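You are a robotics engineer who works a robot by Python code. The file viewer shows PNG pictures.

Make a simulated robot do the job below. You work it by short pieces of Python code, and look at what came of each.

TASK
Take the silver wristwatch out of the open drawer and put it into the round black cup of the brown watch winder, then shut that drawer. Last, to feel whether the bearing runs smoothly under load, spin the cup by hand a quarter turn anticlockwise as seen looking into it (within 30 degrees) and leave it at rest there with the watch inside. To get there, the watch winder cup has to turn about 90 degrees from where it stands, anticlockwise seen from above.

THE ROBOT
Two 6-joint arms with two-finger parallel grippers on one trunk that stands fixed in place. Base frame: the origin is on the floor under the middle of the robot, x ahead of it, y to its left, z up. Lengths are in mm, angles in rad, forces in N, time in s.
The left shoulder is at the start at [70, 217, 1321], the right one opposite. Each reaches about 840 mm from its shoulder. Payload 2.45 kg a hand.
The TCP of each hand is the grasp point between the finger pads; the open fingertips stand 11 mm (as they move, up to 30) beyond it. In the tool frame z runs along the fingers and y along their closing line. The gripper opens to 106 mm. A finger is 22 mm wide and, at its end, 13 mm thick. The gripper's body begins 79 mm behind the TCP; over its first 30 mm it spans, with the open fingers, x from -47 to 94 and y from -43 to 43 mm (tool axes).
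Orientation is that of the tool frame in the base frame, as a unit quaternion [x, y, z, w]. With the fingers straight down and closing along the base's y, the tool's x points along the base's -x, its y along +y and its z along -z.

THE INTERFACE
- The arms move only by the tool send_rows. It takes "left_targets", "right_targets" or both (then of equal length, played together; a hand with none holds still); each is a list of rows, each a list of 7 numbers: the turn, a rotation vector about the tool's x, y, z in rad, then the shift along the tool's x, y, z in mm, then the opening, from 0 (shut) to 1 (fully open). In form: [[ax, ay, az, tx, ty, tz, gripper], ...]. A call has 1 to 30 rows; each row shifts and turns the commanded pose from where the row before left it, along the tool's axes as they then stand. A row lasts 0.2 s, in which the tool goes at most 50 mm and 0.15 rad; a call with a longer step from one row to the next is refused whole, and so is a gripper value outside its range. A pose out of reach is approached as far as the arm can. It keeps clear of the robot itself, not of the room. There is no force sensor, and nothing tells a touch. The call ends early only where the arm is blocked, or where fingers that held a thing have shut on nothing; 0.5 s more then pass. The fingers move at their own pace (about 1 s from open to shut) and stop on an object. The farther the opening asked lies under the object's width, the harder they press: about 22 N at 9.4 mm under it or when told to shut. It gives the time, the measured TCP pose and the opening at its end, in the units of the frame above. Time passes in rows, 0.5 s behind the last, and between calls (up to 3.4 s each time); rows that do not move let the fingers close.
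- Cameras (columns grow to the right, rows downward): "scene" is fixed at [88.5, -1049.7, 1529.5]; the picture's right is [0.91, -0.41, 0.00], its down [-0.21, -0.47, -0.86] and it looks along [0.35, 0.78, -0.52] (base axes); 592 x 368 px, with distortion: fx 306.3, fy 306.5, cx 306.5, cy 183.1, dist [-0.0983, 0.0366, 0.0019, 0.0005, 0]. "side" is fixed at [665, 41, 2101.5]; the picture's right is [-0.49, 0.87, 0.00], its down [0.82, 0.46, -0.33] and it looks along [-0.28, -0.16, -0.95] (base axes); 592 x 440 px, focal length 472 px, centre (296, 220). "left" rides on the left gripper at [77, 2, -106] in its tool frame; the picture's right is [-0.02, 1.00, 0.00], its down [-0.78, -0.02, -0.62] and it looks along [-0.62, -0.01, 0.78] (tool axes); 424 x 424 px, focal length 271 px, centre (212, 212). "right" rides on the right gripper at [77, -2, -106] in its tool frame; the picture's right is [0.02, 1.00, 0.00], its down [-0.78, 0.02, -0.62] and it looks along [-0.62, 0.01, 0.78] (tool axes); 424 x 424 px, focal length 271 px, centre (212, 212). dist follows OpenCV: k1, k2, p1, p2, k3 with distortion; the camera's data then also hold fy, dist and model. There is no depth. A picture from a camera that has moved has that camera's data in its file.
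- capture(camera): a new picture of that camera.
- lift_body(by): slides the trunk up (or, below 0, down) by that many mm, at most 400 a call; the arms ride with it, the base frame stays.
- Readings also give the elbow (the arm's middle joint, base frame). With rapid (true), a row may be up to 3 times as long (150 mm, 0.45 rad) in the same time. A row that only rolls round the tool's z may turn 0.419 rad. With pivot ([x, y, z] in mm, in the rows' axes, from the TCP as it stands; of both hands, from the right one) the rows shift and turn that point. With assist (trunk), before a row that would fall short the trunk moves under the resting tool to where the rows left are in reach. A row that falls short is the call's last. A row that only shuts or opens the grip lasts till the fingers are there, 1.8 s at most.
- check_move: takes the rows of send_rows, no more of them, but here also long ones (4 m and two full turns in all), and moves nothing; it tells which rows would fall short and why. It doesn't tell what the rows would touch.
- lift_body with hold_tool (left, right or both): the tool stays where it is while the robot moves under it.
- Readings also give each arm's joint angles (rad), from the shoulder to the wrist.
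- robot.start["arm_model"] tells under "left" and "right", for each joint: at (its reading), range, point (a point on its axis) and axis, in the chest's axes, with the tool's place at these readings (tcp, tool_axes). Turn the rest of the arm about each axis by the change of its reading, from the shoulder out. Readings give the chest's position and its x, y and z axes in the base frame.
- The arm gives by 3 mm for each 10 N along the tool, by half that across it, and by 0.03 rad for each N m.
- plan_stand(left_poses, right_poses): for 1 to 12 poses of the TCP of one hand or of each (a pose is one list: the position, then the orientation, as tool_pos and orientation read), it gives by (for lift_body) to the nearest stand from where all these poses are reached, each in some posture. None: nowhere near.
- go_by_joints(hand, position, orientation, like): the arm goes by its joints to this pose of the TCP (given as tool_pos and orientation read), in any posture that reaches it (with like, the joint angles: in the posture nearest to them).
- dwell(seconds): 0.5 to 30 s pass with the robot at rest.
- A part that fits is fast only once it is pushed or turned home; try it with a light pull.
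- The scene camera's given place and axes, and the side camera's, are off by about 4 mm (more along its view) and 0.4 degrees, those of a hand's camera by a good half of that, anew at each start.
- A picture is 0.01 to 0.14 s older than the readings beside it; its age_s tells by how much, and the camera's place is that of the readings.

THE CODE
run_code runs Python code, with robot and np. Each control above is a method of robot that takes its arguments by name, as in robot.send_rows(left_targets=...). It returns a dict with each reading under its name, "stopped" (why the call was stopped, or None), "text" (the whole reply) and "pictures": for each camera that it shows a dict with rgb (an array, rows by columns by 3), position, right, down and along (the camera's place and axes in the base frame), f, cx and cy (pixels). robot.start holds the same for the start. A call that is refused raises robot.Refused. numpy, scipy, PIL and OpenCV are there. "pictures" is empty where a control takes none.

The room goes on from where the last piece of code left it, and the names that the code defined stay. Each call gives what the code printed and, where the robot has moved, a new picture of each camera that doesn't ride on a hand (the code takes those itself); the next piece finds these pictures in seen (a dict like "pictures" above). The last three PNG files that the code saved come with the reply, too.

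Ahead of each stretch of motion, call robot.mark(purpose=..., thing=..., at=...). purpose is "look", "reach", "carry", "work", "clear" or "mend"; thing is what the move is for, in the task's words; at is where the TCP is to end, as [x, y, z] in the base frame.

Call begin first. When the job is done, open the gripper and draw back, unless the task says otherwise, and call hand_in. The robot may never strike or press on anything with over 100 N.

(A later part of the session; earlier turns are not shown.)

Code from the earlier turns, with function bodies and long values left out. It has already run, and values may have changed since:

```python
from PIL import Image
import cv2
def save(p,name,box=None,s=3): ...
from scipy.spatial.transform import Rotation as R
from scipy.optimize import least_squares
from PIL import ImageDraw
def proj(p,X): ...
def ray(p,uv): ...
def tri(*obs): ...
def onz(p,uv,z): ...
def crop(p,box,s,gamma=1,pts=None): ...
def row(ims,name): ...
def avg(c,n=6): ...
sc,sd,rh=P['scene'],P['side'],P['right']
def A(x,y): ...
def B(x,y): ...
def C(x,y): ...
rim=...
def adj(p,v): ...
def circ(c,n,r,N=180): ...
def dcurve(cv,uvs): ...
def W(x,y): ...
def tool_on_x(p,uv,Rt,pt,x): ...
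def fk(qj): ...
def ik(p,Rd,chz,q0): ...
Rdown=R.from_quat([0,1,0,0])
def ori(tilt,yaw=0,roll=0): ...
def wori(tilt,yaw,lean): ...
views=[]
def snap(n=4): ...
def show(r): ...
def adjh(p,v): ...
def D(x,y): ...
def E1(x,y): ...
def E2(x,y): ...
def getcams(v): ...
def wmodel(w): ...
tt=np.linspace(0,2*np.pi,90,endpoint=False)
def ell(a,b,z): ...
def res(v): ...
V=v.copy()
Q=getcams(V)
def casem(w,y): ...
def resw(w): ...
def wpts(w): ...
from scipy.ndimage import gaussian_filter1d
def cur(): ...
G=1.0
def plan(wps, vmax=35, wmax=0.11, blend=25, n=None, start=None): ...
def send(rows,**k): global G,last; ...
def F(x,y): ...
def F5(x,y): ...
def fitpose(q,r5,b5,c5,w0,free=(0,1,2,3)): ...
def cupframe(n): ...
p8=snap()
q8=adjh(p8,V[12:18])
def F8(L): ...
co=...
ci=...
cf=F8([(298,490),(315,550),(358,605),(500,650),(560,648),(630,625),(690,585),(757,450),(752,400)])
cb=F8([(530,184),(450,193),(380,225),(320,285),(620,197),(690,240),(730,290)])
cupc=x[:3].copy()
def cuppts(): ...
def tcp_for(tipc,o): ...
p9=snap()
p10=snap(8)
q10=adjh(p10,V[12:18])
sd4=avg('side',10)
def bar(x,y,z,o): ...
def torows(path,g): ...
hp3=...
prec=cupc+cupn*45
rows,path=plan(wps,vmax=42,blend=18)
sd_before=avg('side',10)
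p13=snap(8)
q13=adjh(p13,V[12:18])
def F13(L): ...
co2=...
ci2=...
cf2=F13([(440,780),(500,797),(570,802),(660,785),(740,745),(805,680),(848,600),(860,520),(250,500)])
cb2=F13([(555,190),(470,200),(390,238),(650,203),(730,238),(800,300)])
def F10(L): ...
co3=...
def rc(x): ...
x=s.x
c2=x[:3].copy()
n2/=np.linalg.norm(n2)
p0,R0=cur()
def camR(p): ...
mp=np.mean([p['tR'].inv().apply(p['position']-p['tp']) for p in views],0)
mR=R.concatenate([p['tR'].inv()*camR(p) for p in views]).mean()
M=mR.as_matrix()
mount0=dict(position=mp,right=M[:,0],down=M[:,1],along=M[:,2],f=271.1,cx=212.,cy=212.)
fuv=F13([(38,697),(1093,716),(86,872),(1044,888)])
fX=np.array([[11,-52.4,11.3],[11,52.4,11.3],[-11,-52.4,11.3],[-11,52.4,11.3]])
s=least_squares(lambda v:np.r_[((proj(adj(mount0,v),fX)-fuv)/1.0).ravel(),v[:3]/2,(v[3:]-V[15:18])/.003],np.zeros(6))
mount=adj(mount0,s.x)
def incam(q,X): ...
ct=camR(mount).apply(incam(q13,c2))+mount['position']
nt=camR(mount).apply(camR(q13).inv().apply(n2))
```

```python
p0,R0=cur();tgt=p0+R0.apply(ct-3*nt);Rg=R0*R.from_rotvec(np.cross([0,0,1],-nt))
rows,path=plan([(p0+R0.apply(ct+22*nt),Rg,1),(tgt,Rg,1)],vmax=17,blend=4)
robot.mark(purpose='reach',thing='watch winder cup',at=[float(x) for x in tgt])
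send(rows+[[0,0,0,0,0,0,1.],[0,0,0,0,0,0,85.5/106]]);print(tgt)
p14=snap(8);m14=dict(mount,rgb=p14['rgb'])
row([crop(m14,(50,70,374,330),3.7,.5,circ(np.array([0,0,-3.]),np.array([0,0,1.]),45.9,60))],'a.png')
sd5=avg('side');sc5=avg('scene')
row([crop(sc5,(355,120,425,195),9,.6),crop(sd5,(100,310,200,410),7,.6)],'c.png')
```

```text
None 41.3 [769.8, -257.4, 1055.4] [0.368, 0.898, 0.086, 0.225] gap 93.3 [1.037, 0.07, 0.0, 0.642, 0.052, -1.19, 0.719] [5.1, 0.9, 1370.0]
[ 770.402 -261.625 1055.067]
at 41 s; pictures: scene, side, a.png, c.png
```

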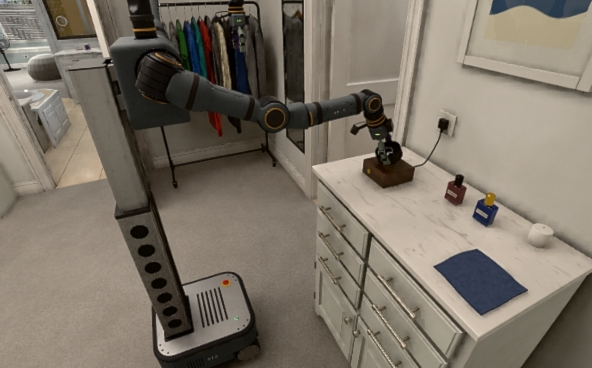

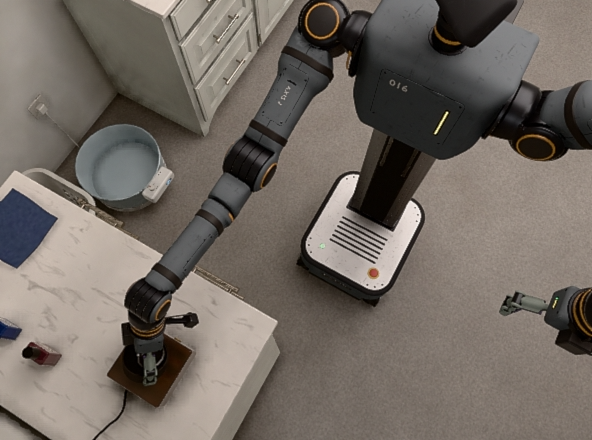

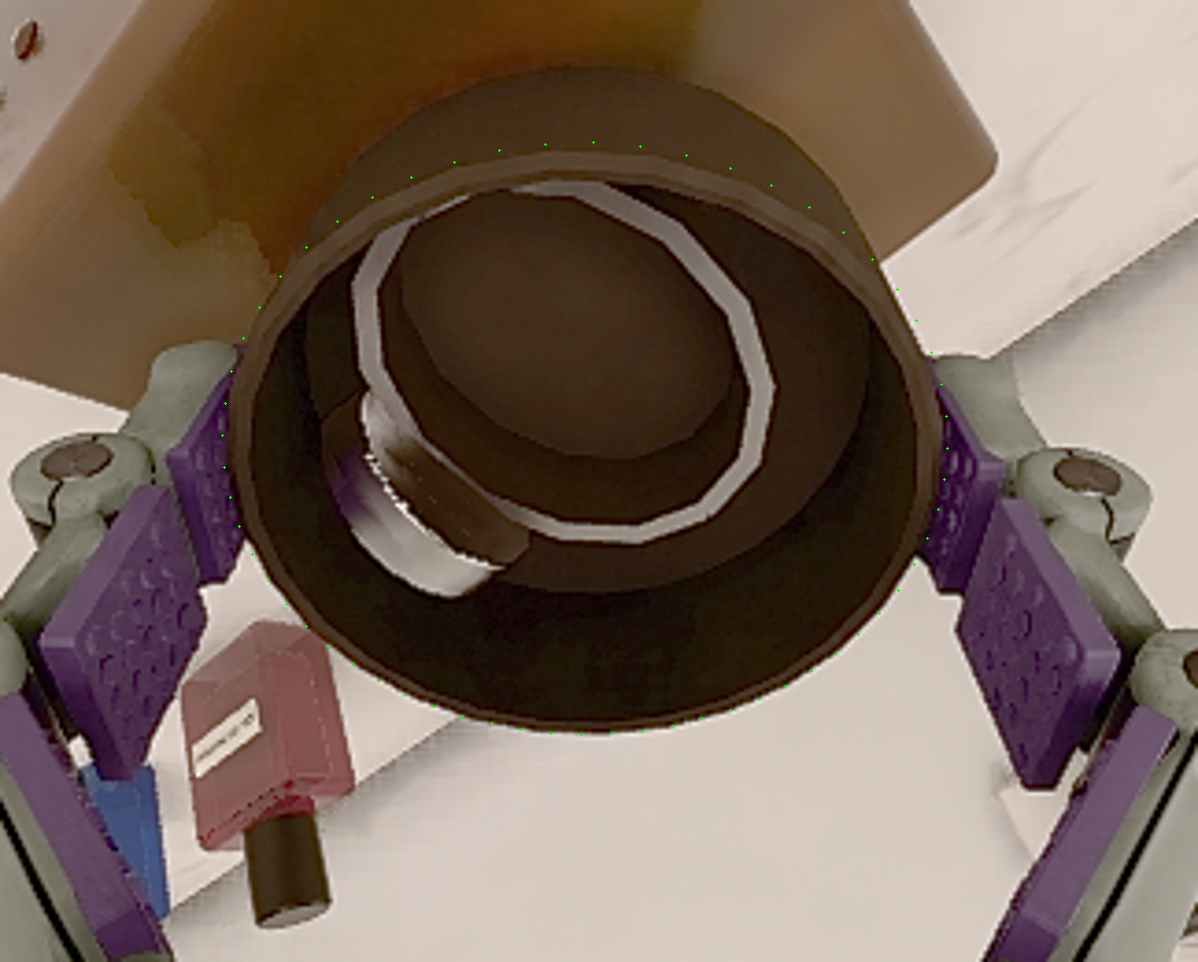

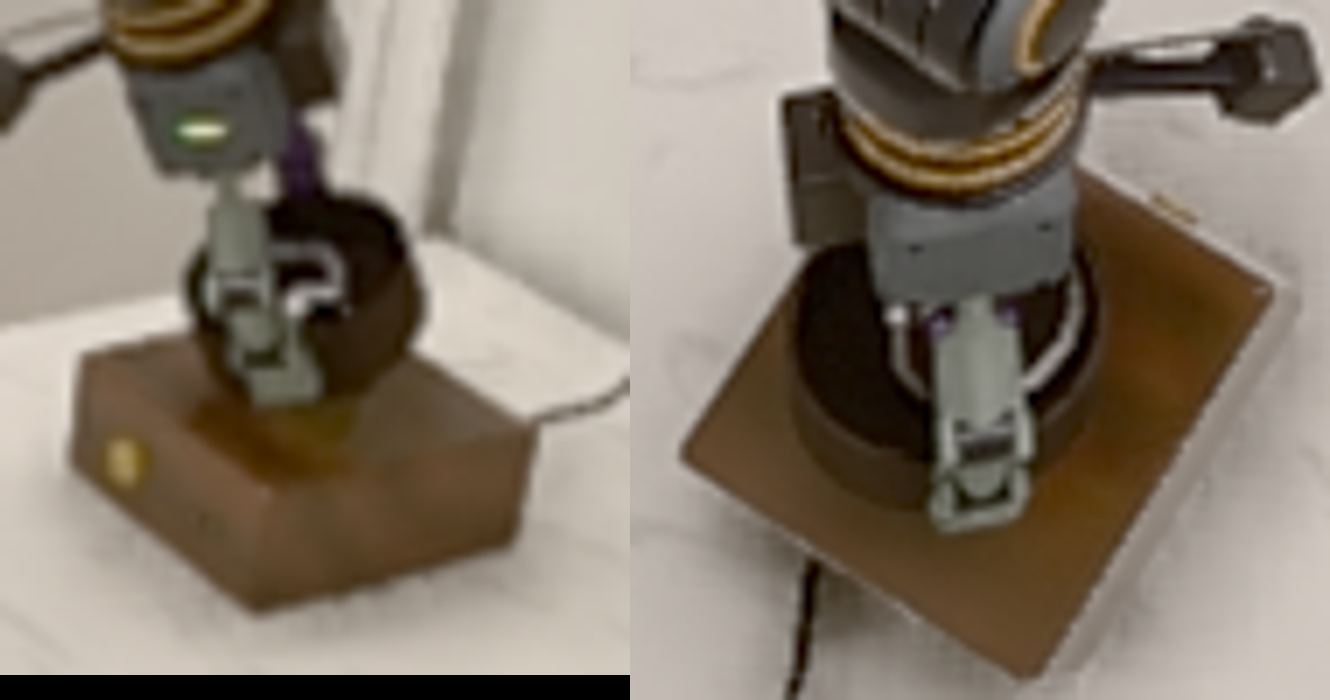

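```python
sp=np.array([1,2,3,4,4,4,4,4,3,2,1.]);sp*=np.pi/2/sp.sum()
rows=[[0,0,-float(a),0,0,0,G] for a in sp]
Rb=cur()[1]
robot.mark(purpose='work',thing='watch winder cup',at=[float(x) for x in cur()[0]])
send(rows);print('turn about cup axis',np.degrees((cur()[1]*Rb.inv()).as_rotvec()@n2))
p15=snap(8);m15=dict(mount,rgb=p15['rgb'])
row([crop(m15,(50,70,374,330),3.7,.5,circ(np.array([0,0,-3.]),np.array([0,0,1.]),45.9,60))],'a.png')
```

```text
None 44.0 [770.4, -258.9, 1055.8] [-0.377, 0.894, -0.099, 0.221] gap 93.3 [1.04, 0.072, 0.0, 0.632, 0.054, -1.18, -0.859] [2.1, -0.1, 1370.4]
turn about cup axis 90.28576890376038
at 44 s; pictures: scene, side, a.png
```

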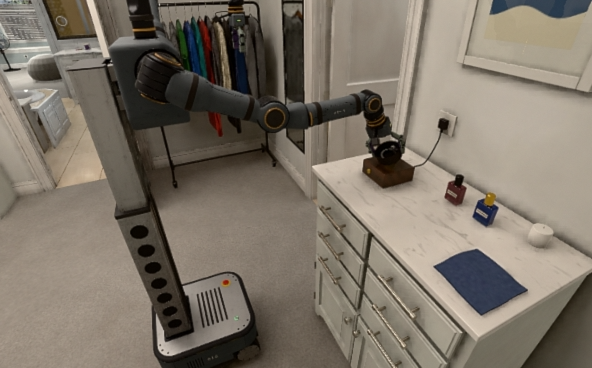

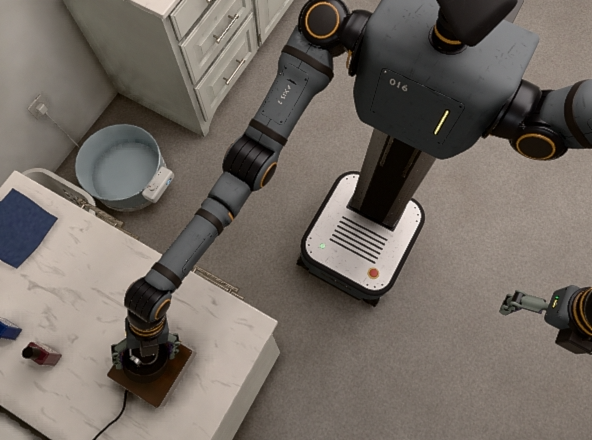

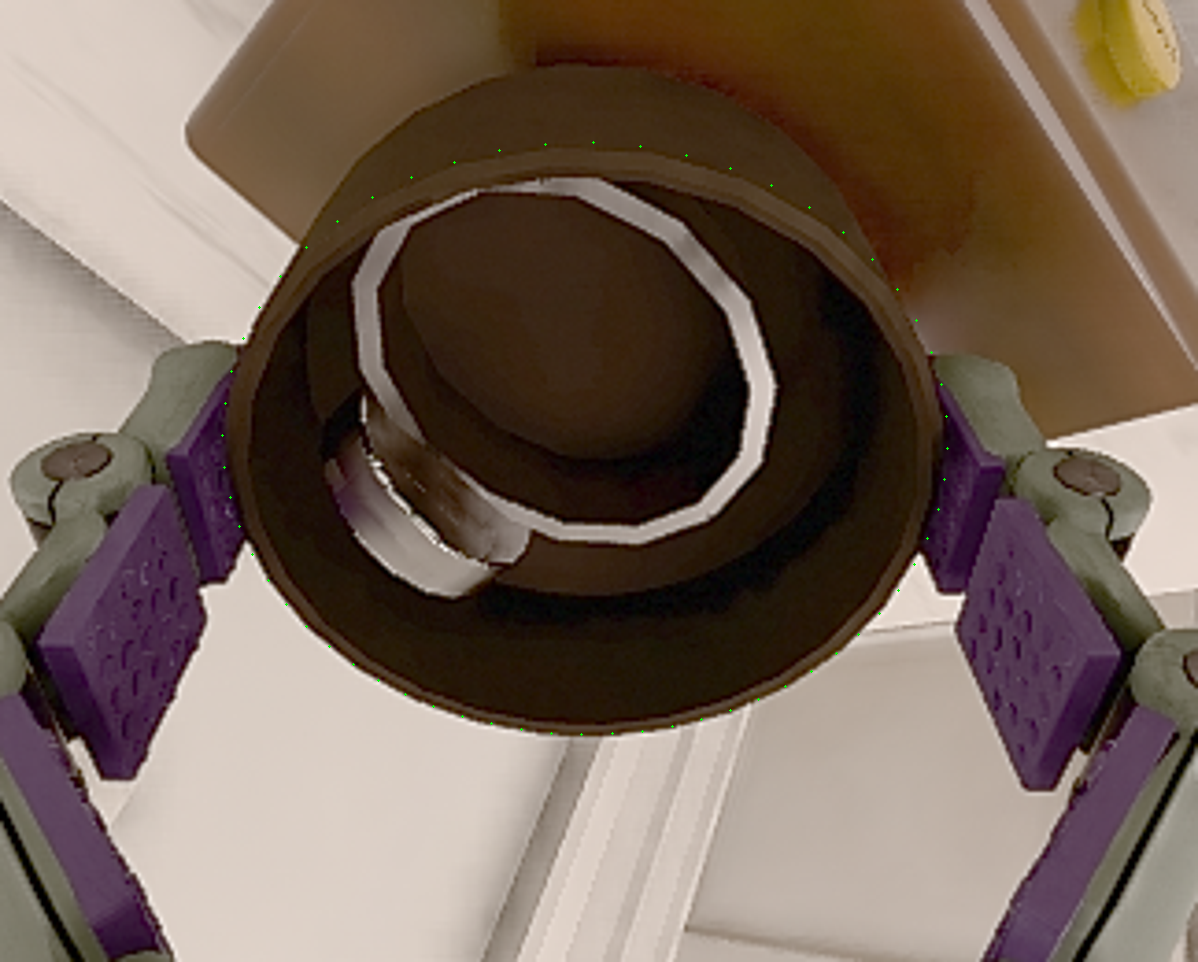

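```python
p0,R0=cur()
rows=[[0,0,0,0,0,0,1.]]+[[0,0,0,0,0,-d,1.] for d in (8,18,30,34,26,14)]
robot.mark(purpose='clear',thing='watch winder cup',at=[float(x) for x in p0+R0.apply([0,0,-130])])
send(rows)
p16=snap(8);sd6=avg('side',8)
last=robot.dwell(seconds=2)
p17=snap(8);sd7=avg('side',8);sc7=avg('scene',8)
row([crop(p16,(140,20,290,170),5,.5),crop(p17,(140,20,290,170),5,.5)],'a.png')
row([crop(sd,(100,310,200,410),5,.6),crop(sd_before,(100,310,200,410),5,.6),crop(sd7,(100,310,200,410),5,.6)],'b.png')
row([crop(adj(sc7,V[0:6]),(280,100,592,368),4,1,hp3)],'c.png')
```

```text
None 46.3 [709.1, -257.9, 1170.8] [-0.377, 0.894, -0.096, 0.223] gap 106.1 [0.892, 0.098, 0.0, 1.272, 0.089, -1.674, -0.827] [3.9, 1.3, 1369.9]
at 48 s; pictures: scene, side, a.png, b.png, c.png
```

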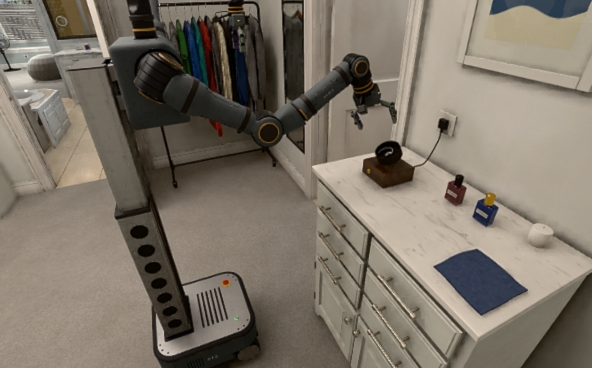

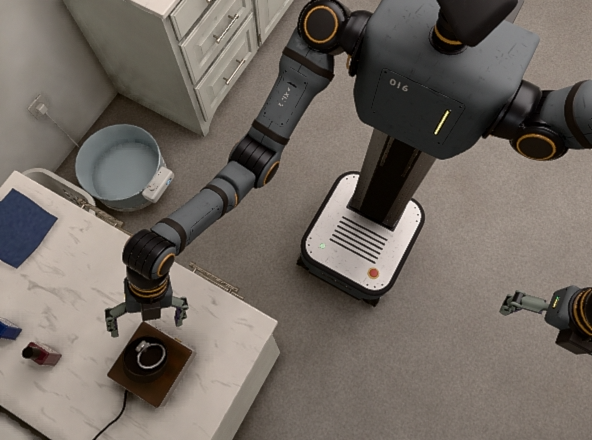

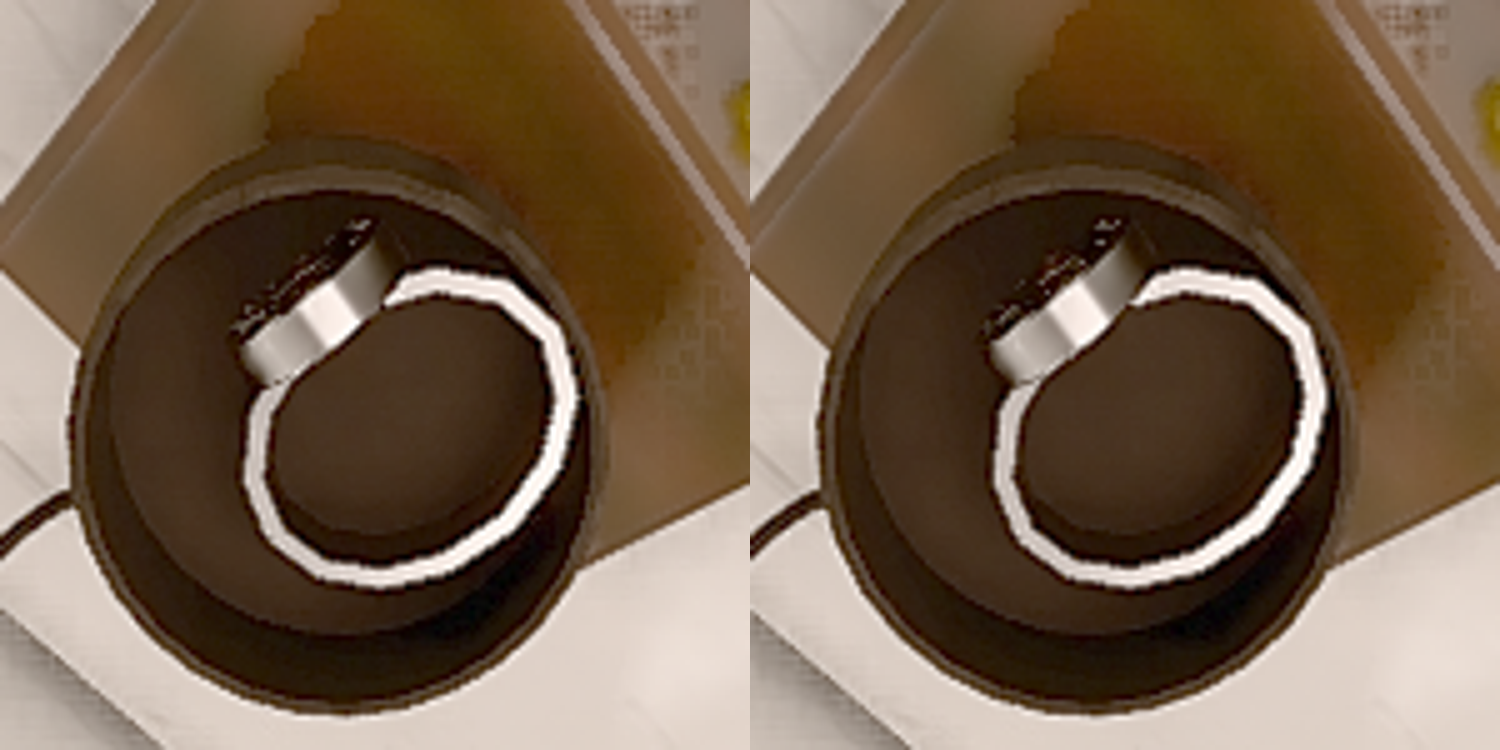

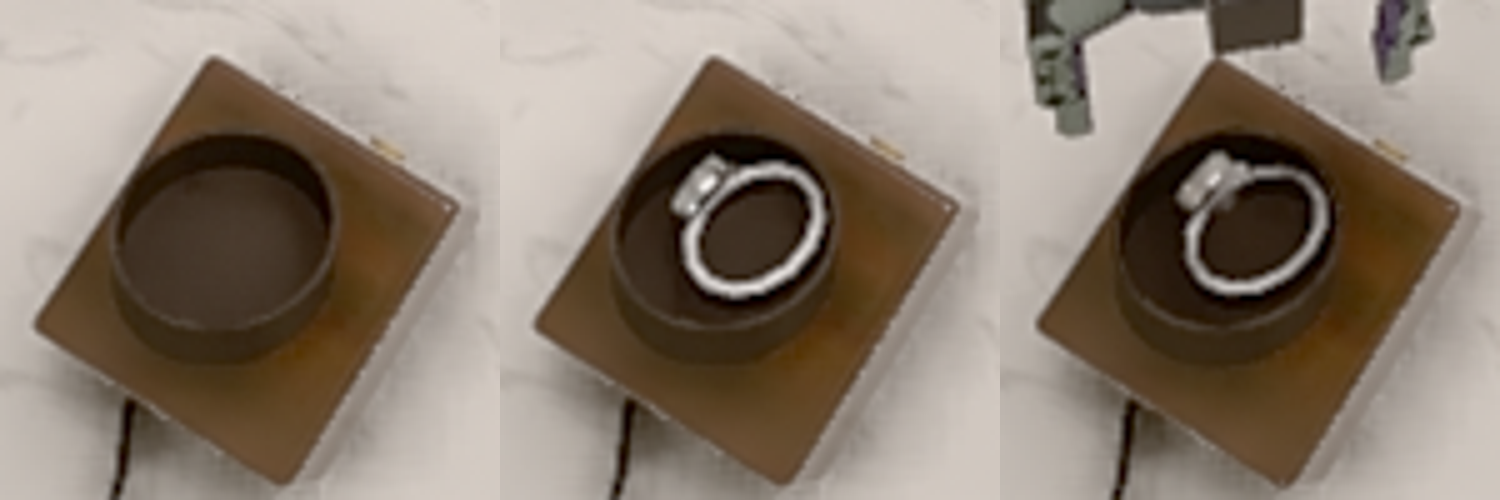

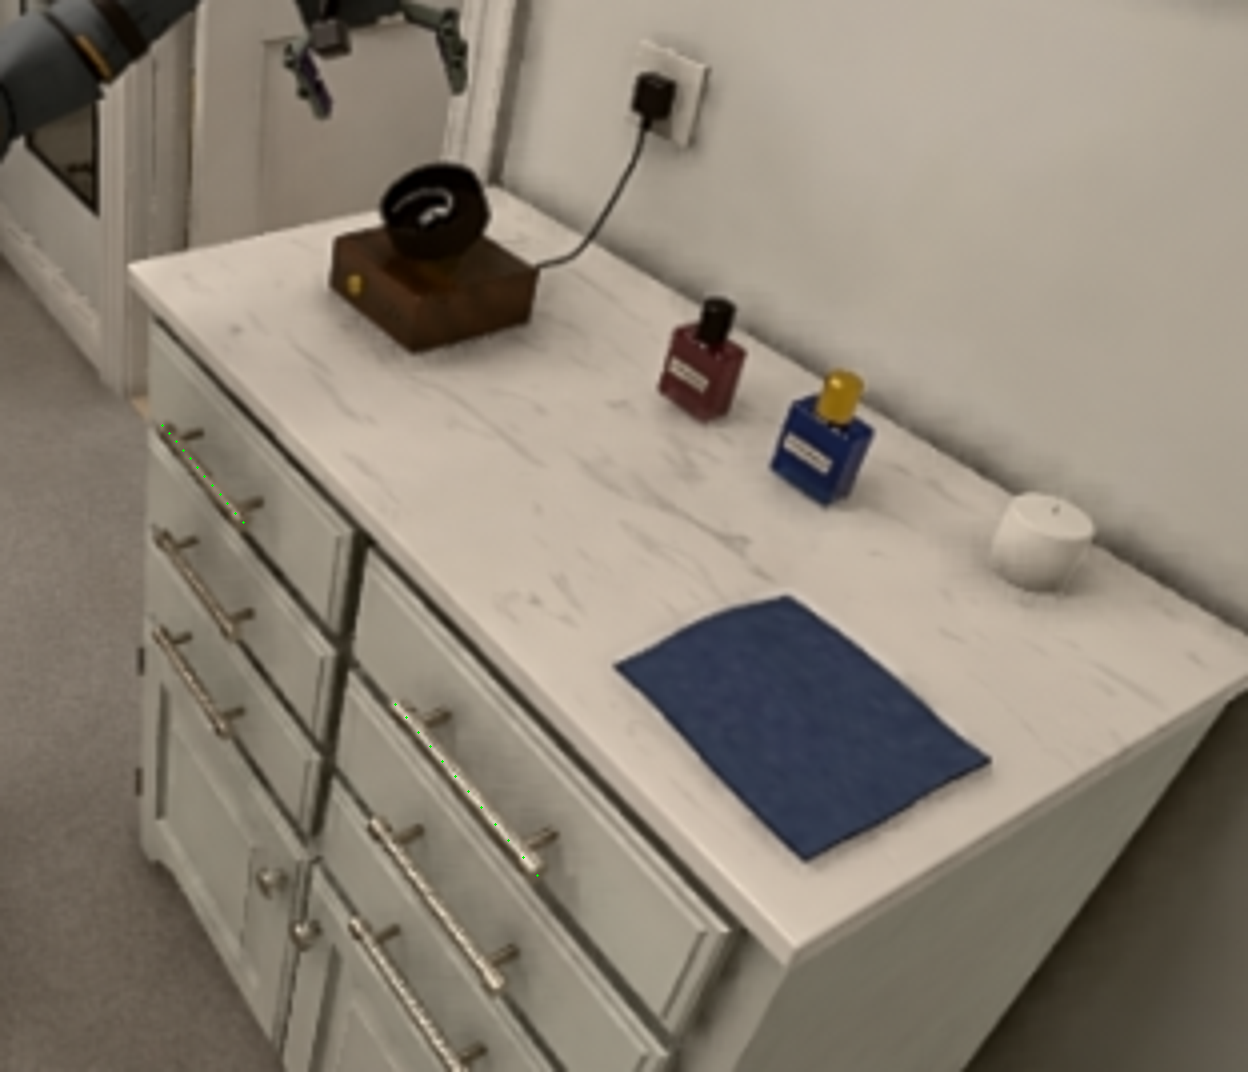

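```python
p18=snap(60)
Rc=cupframe(n2);cupc=c2;cupn=n2
def mcam(p):
    # camera from the picture's own pose, corrected by the finger calibration
    Rt=camR(p)*camR(mount0).inv();tp=p['position']-Rt.apply(mount0['position'])
    q=dict(p);q['position']=tp+Rt.apply(mount['position'])
    for k in['right','down','along']:q[k]=Rt.apply(mount[k])
    return q
def rect(q,z,c=None,half=55,s=7,gain=1,gamma=.5):
    # view from above in cup axes: up=+x, left=+y
    c=cupc if c is None else c
    a=(np.arange(2*half*s)+.5)/s-half;U,Vv=np.meshgrid(a,a)
    X=c+Rc.apply(np.c_[-Vv.ravel(),-U.ravel(),np.full(U.size,z)]);uv=(proj(q,X)-.5).astype(np.float32).reshape(*U.shape,2)
    im=cv2.remap(np.asarray(q['rgb'],np.float32),uv[...,0],uv[...,1],cv2.INTER_CUBIC)
    return Image.fromarray((np.clip(im*gain/255,0,1)**gamma*255).astype(np.uint8))
def cupfit(q,uv,rad=45.9):
    s=least_squares(lambda x:np.r_[dcurve(proj(q,circ(x,cupn,rad)),uv)/.4,(x-cupc)/2],cupc);return s.x
def F17(L):return np.array([(140+x/5,20+y/5) for x,y in L])
k18=mcam(p18);c18=cupfit(k18,F17([(68,430),(85,535),(150,640),(240,700),(340,716),(450,690),(530,635),(590,540),(610,440),(330,167),(220,195),(440,187),(90,325)]))
k13=mcam(p13);c13=cupfit(k13,co2);k10=mcam(p10);c10=cupfit(k10,co3);k8=mcam(p8);c8=cupfit(k8,co);print(c18,c13,c10,c8)
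def ringfit(q,c,uv,x0=(-8,8,0)):
    def f(x):
        X=c+Rc.apply(R.from_euler('z',x[2],degrees=True).apply(ell(29.5,23.7,x[3]))+[x[0],x[1],0]);return np.r_[dcurve(proj(q,X),uv),(x[3]+10)/1]
    s=least_squares(f,np.r_[x0,-10.]);return s.x,s.cost
print('before',ringfit(k13,c13,F13([(540,308),(640,358),(705,440),(738,535),(730,622),(686,682),(615,708),(530,702),(330,515),(322,422),(355,350)])))
print('after',ringfit(k18,c18,F17([(435,280),(500,290),(547,328),(567,392),(553,460),(513,520),(452,560),(385,578),(322,567),(273,527),(254,467),(262,405)])))
def cross(im):
    d=ImageDraw.Draw(im);m=im.width/2;d.line([m-8,m,m+8,m],fill=(0,255,0));d.line([m,m-8,m,m+8],fill=(0,255,0));return im
row([cross(rect(k13,-10,c13)),cross(rect(k18,-10,c18))],'a.png')
row([rect(k13,0,c13,gain=5,gamma=.8),rect(k18,0,c18,gain=5,gamma=.8)],'b.png')
```

```text
[ 768.58  -259.266 1060.096] [ 769.436 -259.989 1059.667] [ 769.605 -260.252 1059.258] [ 769.359 -259.653 1058.549]
before (array([-10.392,   7.19 ,  -1.59 , -10.834]), np.float64(2.074854453499164))
after (array([-10.855,   6.258,  -8.582, -10.431]), np.float64(0.843913354392099))
at 48 s; pictures: a.png, b.png
```

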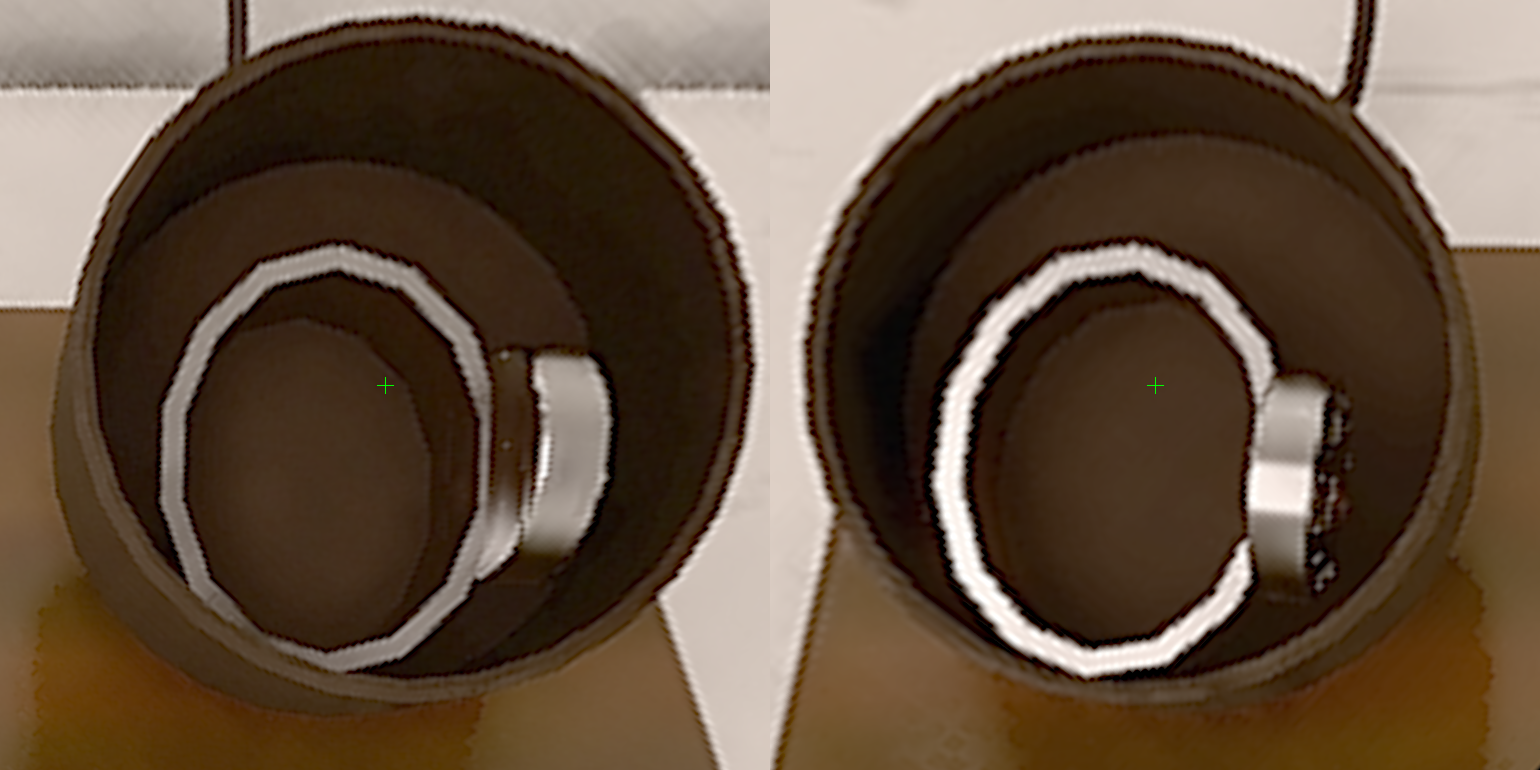

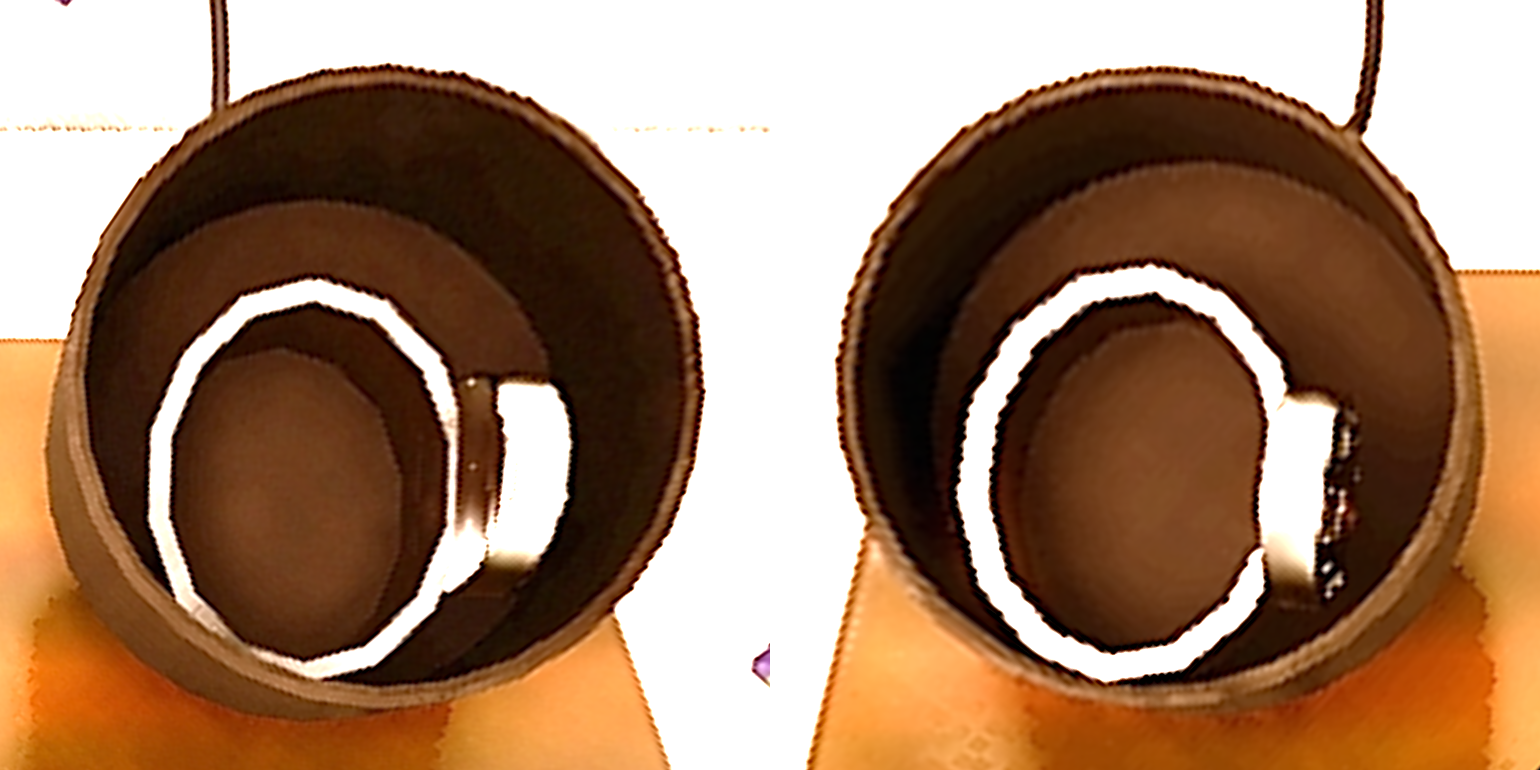

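```python
from scipy.ndimage import map_coordinates
def samp(q,X):
    uv=proj(q,X.reshape(-1,3))-.5;g=np.asarray(q['rgb'],float).mean(2)
    return map_coordinates(g,[uv[:,1],uv[:,0]],order=3,mode='nearest').reshape(X.shape[:-1])
def cyl(c,ang,r,z):
    ang,r,z=np.broadcast_arrays(ang,r,z);L=np.stack([r*np.cos(ang),r*np.sin(ang),z],-1);return c+Rc.apply(L.reshape(-1,3)).reshape(L.shape)
def edge(q,c):
    ang=np.radians(np.arange(0,360,.5));rr=np.arange(42,51,.05)
    I=samp(q,cyl(c,ang[:,None],rr[None],0.));out=[]
    for a,l in zip(ang,I):
        bg=np.median(l[-30:])
        if bg>120 and l[-40:].min()>100 and l[:25].max()<45:
            t=(bg+12)/2;i=np.argmax(l>t);out.append((a,rr[i-1]+.05*(t-l[i-1])/(l[i]-l[i-1])))
    return np.array(out)
K={'p8':mcam(p8),'p9':mcam(p9),'p10':k10,'p13':k13,'p14':mcam(p14),'p15':mcam(p15),'p18':k18}
def F14(L):return np.array([(50+x/3.7,70+y/3.7) for x,y in L])
o14=F14([(590,151),(450,172),(330,238),(250,335),(230,450),(265,570),(380,680),(490,722),(600,734),(740,706),(850,638),(920,540),(941,440),(900,310),(800,208),(700,165)])
CC={'p8':c8,'p10':c10,'p13':c13,'p18':c18,'p14':cupfit(K['p14'],o14),'p15':cupfit(K['p15'],o14-[.4,0]),
'p9':cupfit(K['p9'],np.array([F5(*a) for a in [(600,103),(435,125),(330,172),(200,272),(125,400),(112,500),(740,128),(850,188),(925,275),(956,380),(380,790),(480,799),(600,782)]]))}
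def facets(q,c,Ns=(20,24,28,32,36,40,48)):
    e=edge(q,c);a,r=e.T;Bm=np.c_[np.ones_like(a),np.cos(a),np.sin(a),np.cos(2*a),np.sin(2*a),np.cos(3*a),np.sin(3*a)]
    r=r-Bm@np.linalg.lstsq(Bm,r,rcond=None)[0];r=np.clip(r,-.4,.4)
    return len(a),[(N,round(2*abs(np.mean(r*np.exp(1j*N*a))),3),round(np.degrees(np.angle(np.mean(r*np.exp(1j*N*a))))/N,1)) for N in Ns]
for k in K:print(k,str(facets(K[k],CC[k])).replace('np.float64',''))
ang=np.radians(np.arange(0,360,.25))[None]
strips=[]
for k in K:
    I=np.r_[samp(K[k],cyl(CC[k],ang,np.linspace(41,46,20)[:,None],0.)),samp(K[k],cyl(CC[k],ang,45.9,np.linspace(0,-33,50)[:,None])),samp(K[k],cyl(CC[k],ang,43.1,np.linspace(0,-29,50)[:,None]))]
    Lg=np.log(np.clip(I,2,255)+3);strips+=[np.clip(128+600*(Lg-gaussian_filter1d(Lg,25,axis=1,mode='wrap')),0,255),np.zeros((6,1440))]
Image.fromarray(np.vstack(strips).astype(np.uint8)).save('a.png')
```

```text
p8 (239, [(20, (0.045), (-5.0)), (24, (0.087), (-0.3)), (28, (0.122), (0.6)), (32, (0.035), (1.3)), (36, (0.068), (-0.2)), (40, (0.024), (1.8)), (48, (0.02), (-1.4))])
p9 (198, [(20, (0.076), (6.9)), (24, (0.039), (2.9)), (28, (0.113), (-0.8)), (32, (0.068), (-1.1)), (36, (0.018), (-3.9)), (40, (0.066), (-0.2)), (48, (0.038), (-0.5))])
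p10 (369, [(20, (0.012), (1.5)), (24, (0.029), (-5.3)), (28, (0.131), (-1.4)), (32, (0.019), (-1.4)), (36, (0.026), (-2.5)), (40, (0.03), (0.4)), (48, (0.028), (1.4))])
p13 (365, [(20, (0.021), (6.8)), (24, (0.029), (0.2)), (28, (0.107), (-1.5)), (32, (0.033), (-2.6)), (36, (0.018), (2.9)), (40, (0.01), (0.0)), (48, (0.013), (1.4))])
p14 (285, [(20, (0.024), (0.3)), (24, (0.033), (0.0)), (28, (0.134), (-1.6)), (32, (0.023), (-0.2)), (36, (0.009), (0.7)), (40, (0.042), (1.4)), (48, (0.007), (-0.2))])
p15 (261, [(20, (0.033), (2.9)), (24, (0.02), (2.3)), (28, (0.115), (-0.6)), (32, (0.017), (-1.4)), (36, (0.009), (-1.0)), (40, (0.022), (-1.5)), (48, (0.034), (1.5))])
p18 (366, [(20, (0.014), (-1.3)), (24, (0.026), (-5.1)), (28, (0.092), (-2.3)), (32, (0.036), (-5.3)), (36, (0.023), (-1.4)), (40, (0.039), (1.5)), (48, (0.017), (-3.0))])
at 48 s; pictures: a.png
```

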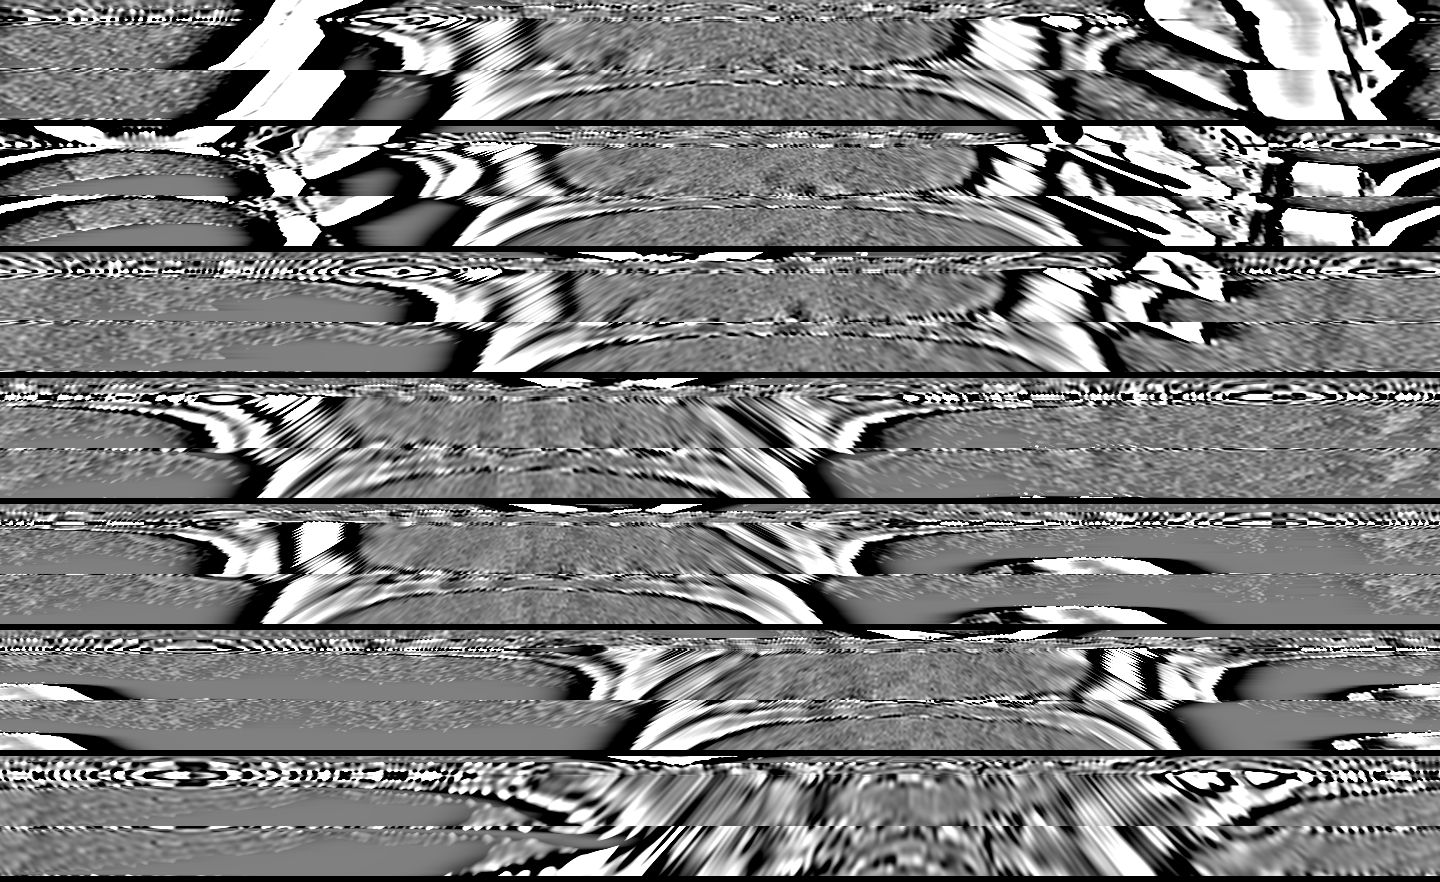

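```python
from scipy.optimize import minimize
from scipy.ndimage import gaussian_filter
def poly(a,b,m=8):
    t=np.radians(np.arange(13)*30);Vx=np.c_[a*np.cos(t),b*np.sin(t)];return np.vstack([Vx[i]+np.outer(np.arange(m)/m,Vx[i+1]-Vx[i]) for i in range(12)])
def ringI(q,c,x0,z=None,ab=(30.0,24.1),sig=1.0):
    g=gaussian_filter(np.minimum(np.asarray(q['rgb'],float).mean(2),170),sig);L=poly(*ab);L=L[L[:,1]>-17]
    def X(x):return R.from_euler('z',x[2],degrees=True).apply(np.c_[L,np.full(len(L),x[3] if z is None else z)])+[x[0],x[1],0]
    x0=np.r_[x0,-10.6];o=Rc.inv().apply(q['position']-c);A_=X(x0);hit=A_+(o-A_)*(-A_[:,2:]/(o[2]-A_[:,2:]));vis=np.linalg.norm(hit[:,:2],axis=1)<40.5
    def f(x):
        uv=proj(q,c+Rc.apply(X(x)[vis]))-.5;return -np.log(np.maximum(map_coordinates(g,[uv[:,1],uv[:,0]],order=3),1)).mean()
    s=minimize(f,x0,method='Nelder-Mead',options=dict(initial_simplex=np.r_[[x0],x0+np.diag([.7,.7,3,.7])],xatol=.01,fatol=1e-6));return s.x.round(2)
for k,x0 in [('p10',(-10.4,7,-2)),('p13',(-10.4,7,-2)),('p14',(-10.4,7,-2)),('p15',(-7,-10.4,88)),('p18',(-10.8,6.3,-8))]:
    print(k,ringI(K[k],CC[k],x0),ringI(K[k],CC[k],x0,z=-10.6))
cs=V[24:27]
for nm,p in [('before',sd_before),('after',sd7)]:print(nm,ringI(adj(p,V[6:12]),cs,(-10.5,7,-4),z=-10.6,sig=.7))
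def g32(p,b):return np.asarray(p['rgb'],np.float32).mean(2)[b[1]:b[3],b[0]:b[2]]
for p in [sd_before,sd7]:
    msk=np.full((100,100),255,np.uint8);cv2.circle(msk,(46,48),27,0,-1);msk[:30,:25]=0;msk[:18]=0
    print(cv2.findTransformECC(g32(sd,(100,310,200,410)),g32(p,(100,310,200,410)),np.eye(2,3,dtype=np.float32),cv2.MOTION_EUCLIDEAN,(3,100,1e-6),msk,3)[1])
row([crop(p18,(148,40,268,168),9,.35)],'a.png')
```

```text
p10 [ -8.62   7.72  -1.09 -13.71] [-10.64   6.8   -1.16  -9.95]
p13 [ -9.46   6.18  -2.16 -14.39] [-10.99   7.31  -3.32  -9.61]
p14 [ -9.23   5.82  -1.44 -13.78] [-11.16   7.17  -3.44  -9.53]
p15 [ -6.01  -9.18  90.37 -13.6 ] [ -7.35 -10.96  87.26  -9.6 ]
p18 [ -9.85   7.36  -7.01 -14.95] [-10.81   6.04  -7.24 -10.05]
before [-10.25   7.32  -1.81 -10.5 ]
after [-10.57   8.05  -9.04  -9.82]
[[ 1.    -0.     0.123]
 [ 0.     1.    -0.015]]
[[ 1.    -0.004  0.832]
 [ 0.004  1.    -0.297]]
at 48 s; pictures: a.png
```

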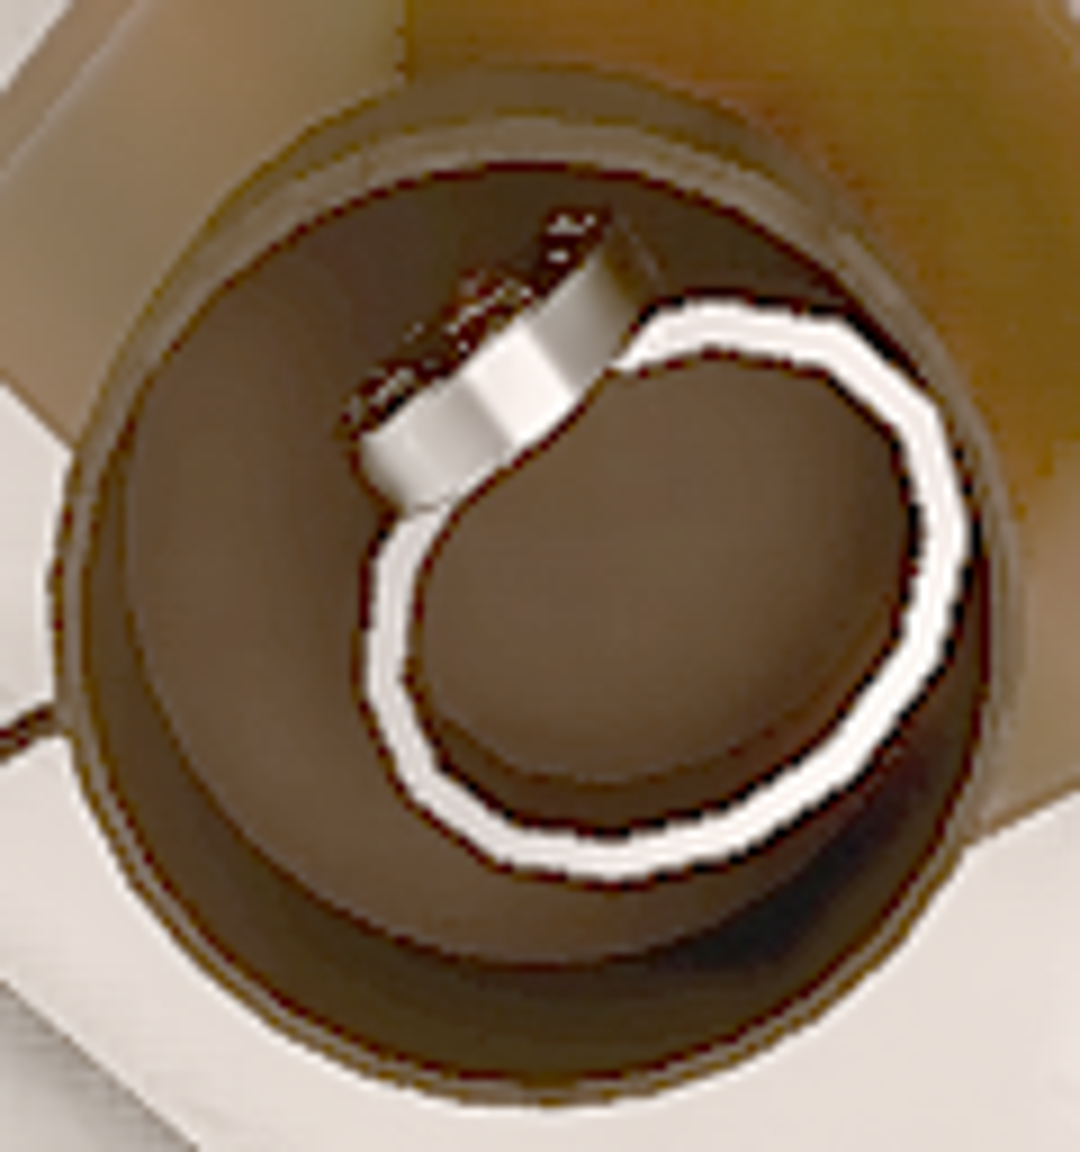

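```python
def toolpose(p):
    Rt=camR(p)*camR(mount0).inv();return p['position']-Rt.apply(mount0['position']),Rt
def ext(g):return np.interp(g,[0,30,55,74,93,106],[27.5,29.2,27.8,24.4,18,11.3])
def hpose(c,x,yin,ztip,gap,roll):
    Rh=Rc*R.from_euler('z',roll,degrees=True)
    return c+Rh.apply([x,yin+gap/2,ztip+ext(gap)]),Rh*Rdown,gap/106
hv=hpose(c18,-1,-28.5,13,82,-7.5)
rows,path=plan([hv],vmax=25,start=toolpose(p18))
robot.mark(purpose='mend',thing='silver wristwatch',at=[float(x) for x in hv[0]])
send(rows)
p19=snap(8);k19=mcam(p19)
def cpts(c):return np.r_[circ(c,cupn,45.9,60),circ(c,cupn,43.15,60)]
row([crop(k19,(110,50,300,240),6,.45,cpts(c18))],'a.png')
```

```text
None 51.1 [753.2, -245.5, 1091.1] [0.063, 0.968, 0.012, 0.242] gap 81.6 [0.956, 0.052, 0.0, 0.895, 0.038, -1.36, 0.096] [4.2, 1.4, 1369.9]
at 51 s; pictures: scene, side, a.png
```

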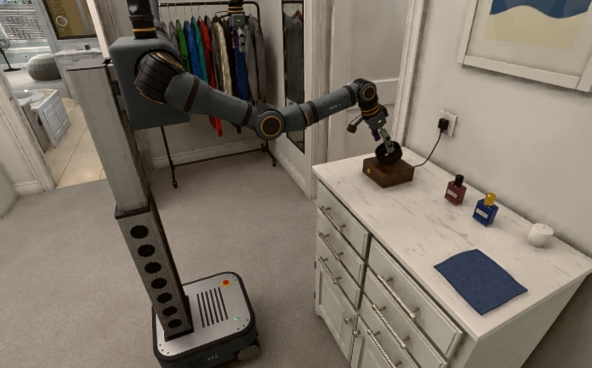

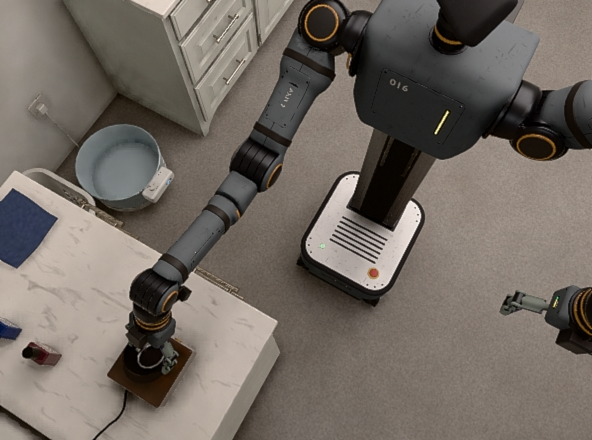

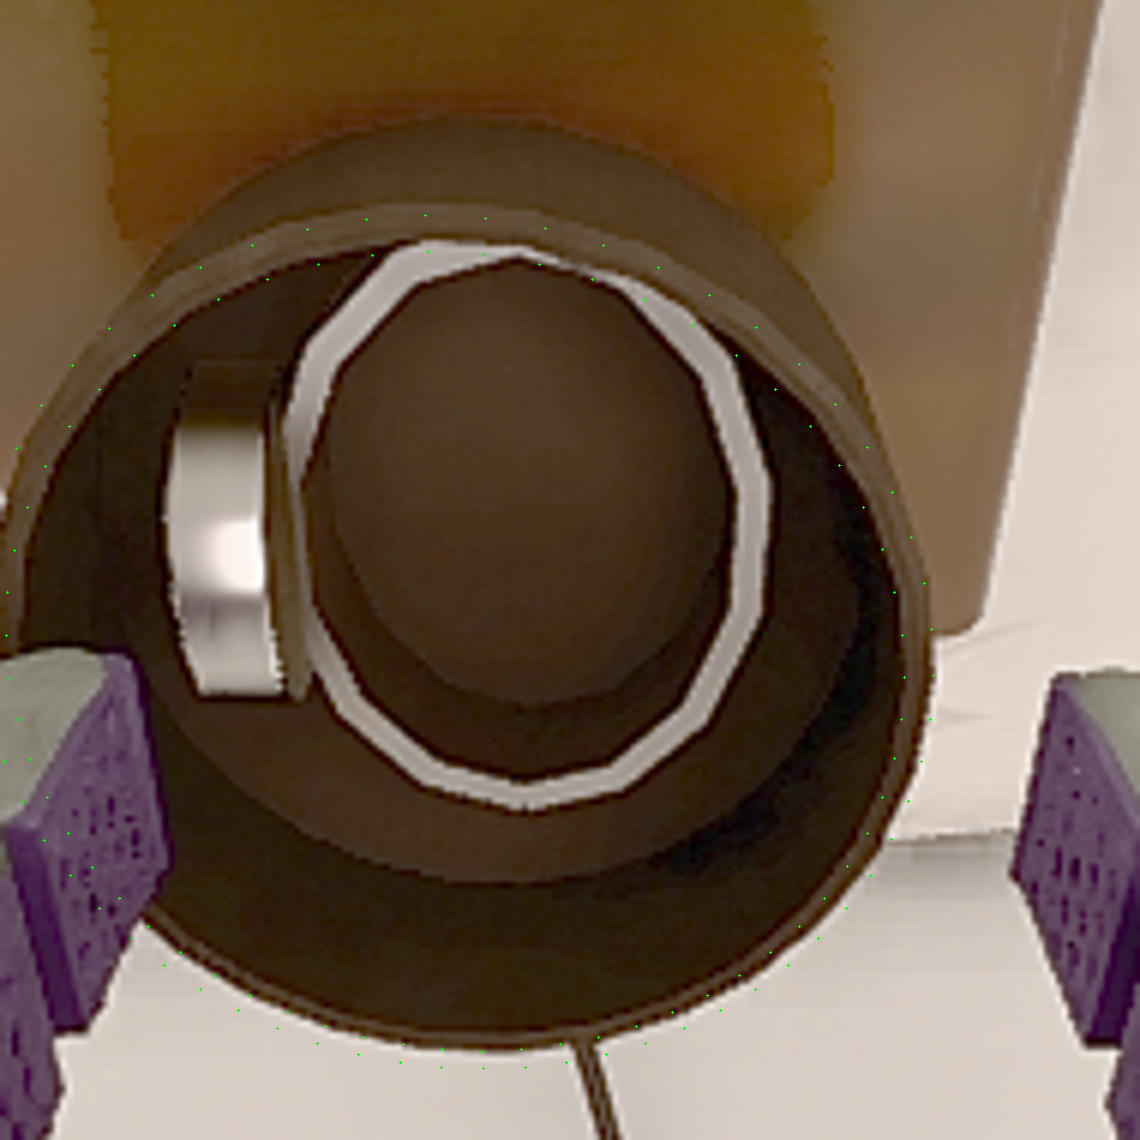

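```python
def F19(L):return np.array([(110+x/6,50+y/6) for x,y in L])
def cupauto(q,c0,near):
    c=cupfit(q,near)
    for _ in range(2):
        e=edge(q,c);uv=proj(q,cyl(c,e[::6,0],e[::6,1],0.));uv=np.r_[uv,near,near]
        c=least_squares(lambda x:np.r_[dcurve(proj(q,circ(x,cupn,45.9)),uv)/.5,(x-c0)/2],c,loss='soft_l1').x
    return c
c19=cupauto(k19,c18,F19([(440,202),(330,214),(240,245),(150,295),(70,372),(540,215),(640,250),(730,305),(810,375),(870,455),(936,670),(890,835),(720,992),(490,1052),(260,1000)]))
print(c19,str(facets(k19,c19)).replace('np.float64',''),ringI(k19,c19,(-10.6,6.3,-7.5),z=-11))
Rh=Rc*R.from_euler('z',-7.5,degrees=True)
def inh(X,c):return Rh.inv().apply(np.array(X)-c).round(1)
tp,tR=toolpose(p19);print('tcp',inh(tp,c19),'rot',(Rh.inv()*tR*Rdown.inv()).as_rotvec())
for uv,xx in zip(F19([(135,660),(172,865),(1055,678),(1012,875)]),[11,-11,11,-11]):
    t=tool_on_x(mount,uv,R.identity(),np.zeros(3),xx);print(t,inh(tp+tR.apply(t),c19))
fr=F19([(172,440),(164,510),(170,580),(184,650),(197,693),(195,362)]);bk=F19([(264,440),(264,520),(268,600),(280,680)])
def cm(x,y):return c19+Rh.apply(np.c_[x[0]+17*np.cos(tt),y+0*tt,x[1]+17*np.sin(tt)])
s=least_squares(lambda x:np.r_[dcurve(proj(k19,cm(x,x[2])),fr),dcurve(proj(k19,cm(x,x[3])),bk),(x[0]+11.3)/.5,proj(k19,cm(x,x[2]))[:,1].max()-(50+697/6),proj(k19,cm(x,x[2]))[:,1].min()-(50+360/6)],[-11.3,-13,-26,-18]);print(s.x,s.cost)
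print(Rh.inv().apply(Rc.apply([*ringI(k19,c19,(-10.6,6.3,-7.5),z=-11)[:2],0])))
```

```text
[ 769.839 -258.882 1057.66 ] (320, [(20, (0.06), (-1.3)), (24, (0.019), (-4.1)), (28, (0.099), (-3.2)), (32, (0.034), (-4.7)), (36, (0.044), (4.3)), (40, (0.022), (0.7)), (48, (0.018), (0.5))]) [-11.17   6.36  -7.87  -9.65]
tcp [-1.1 12.8 35.8] rot [-0.003 -0.002  0.001]
[ 11.  -40.   21.2] [-12.  -27.3  14.7]
[-11.  -40.1  21.7] [ 10.  -27.4  14.2]
[11.  40.4 21.2] [-12.   53.1  14.4]
[-11.   40.8  22.5] [10.  53.5 13.1]
[-11.035 -13.937 -26.408 -17.769] 2.021927434629135
[-11.905   4.848   0.   ]
at 51 s; pictures: none, as the robot has not moved
```

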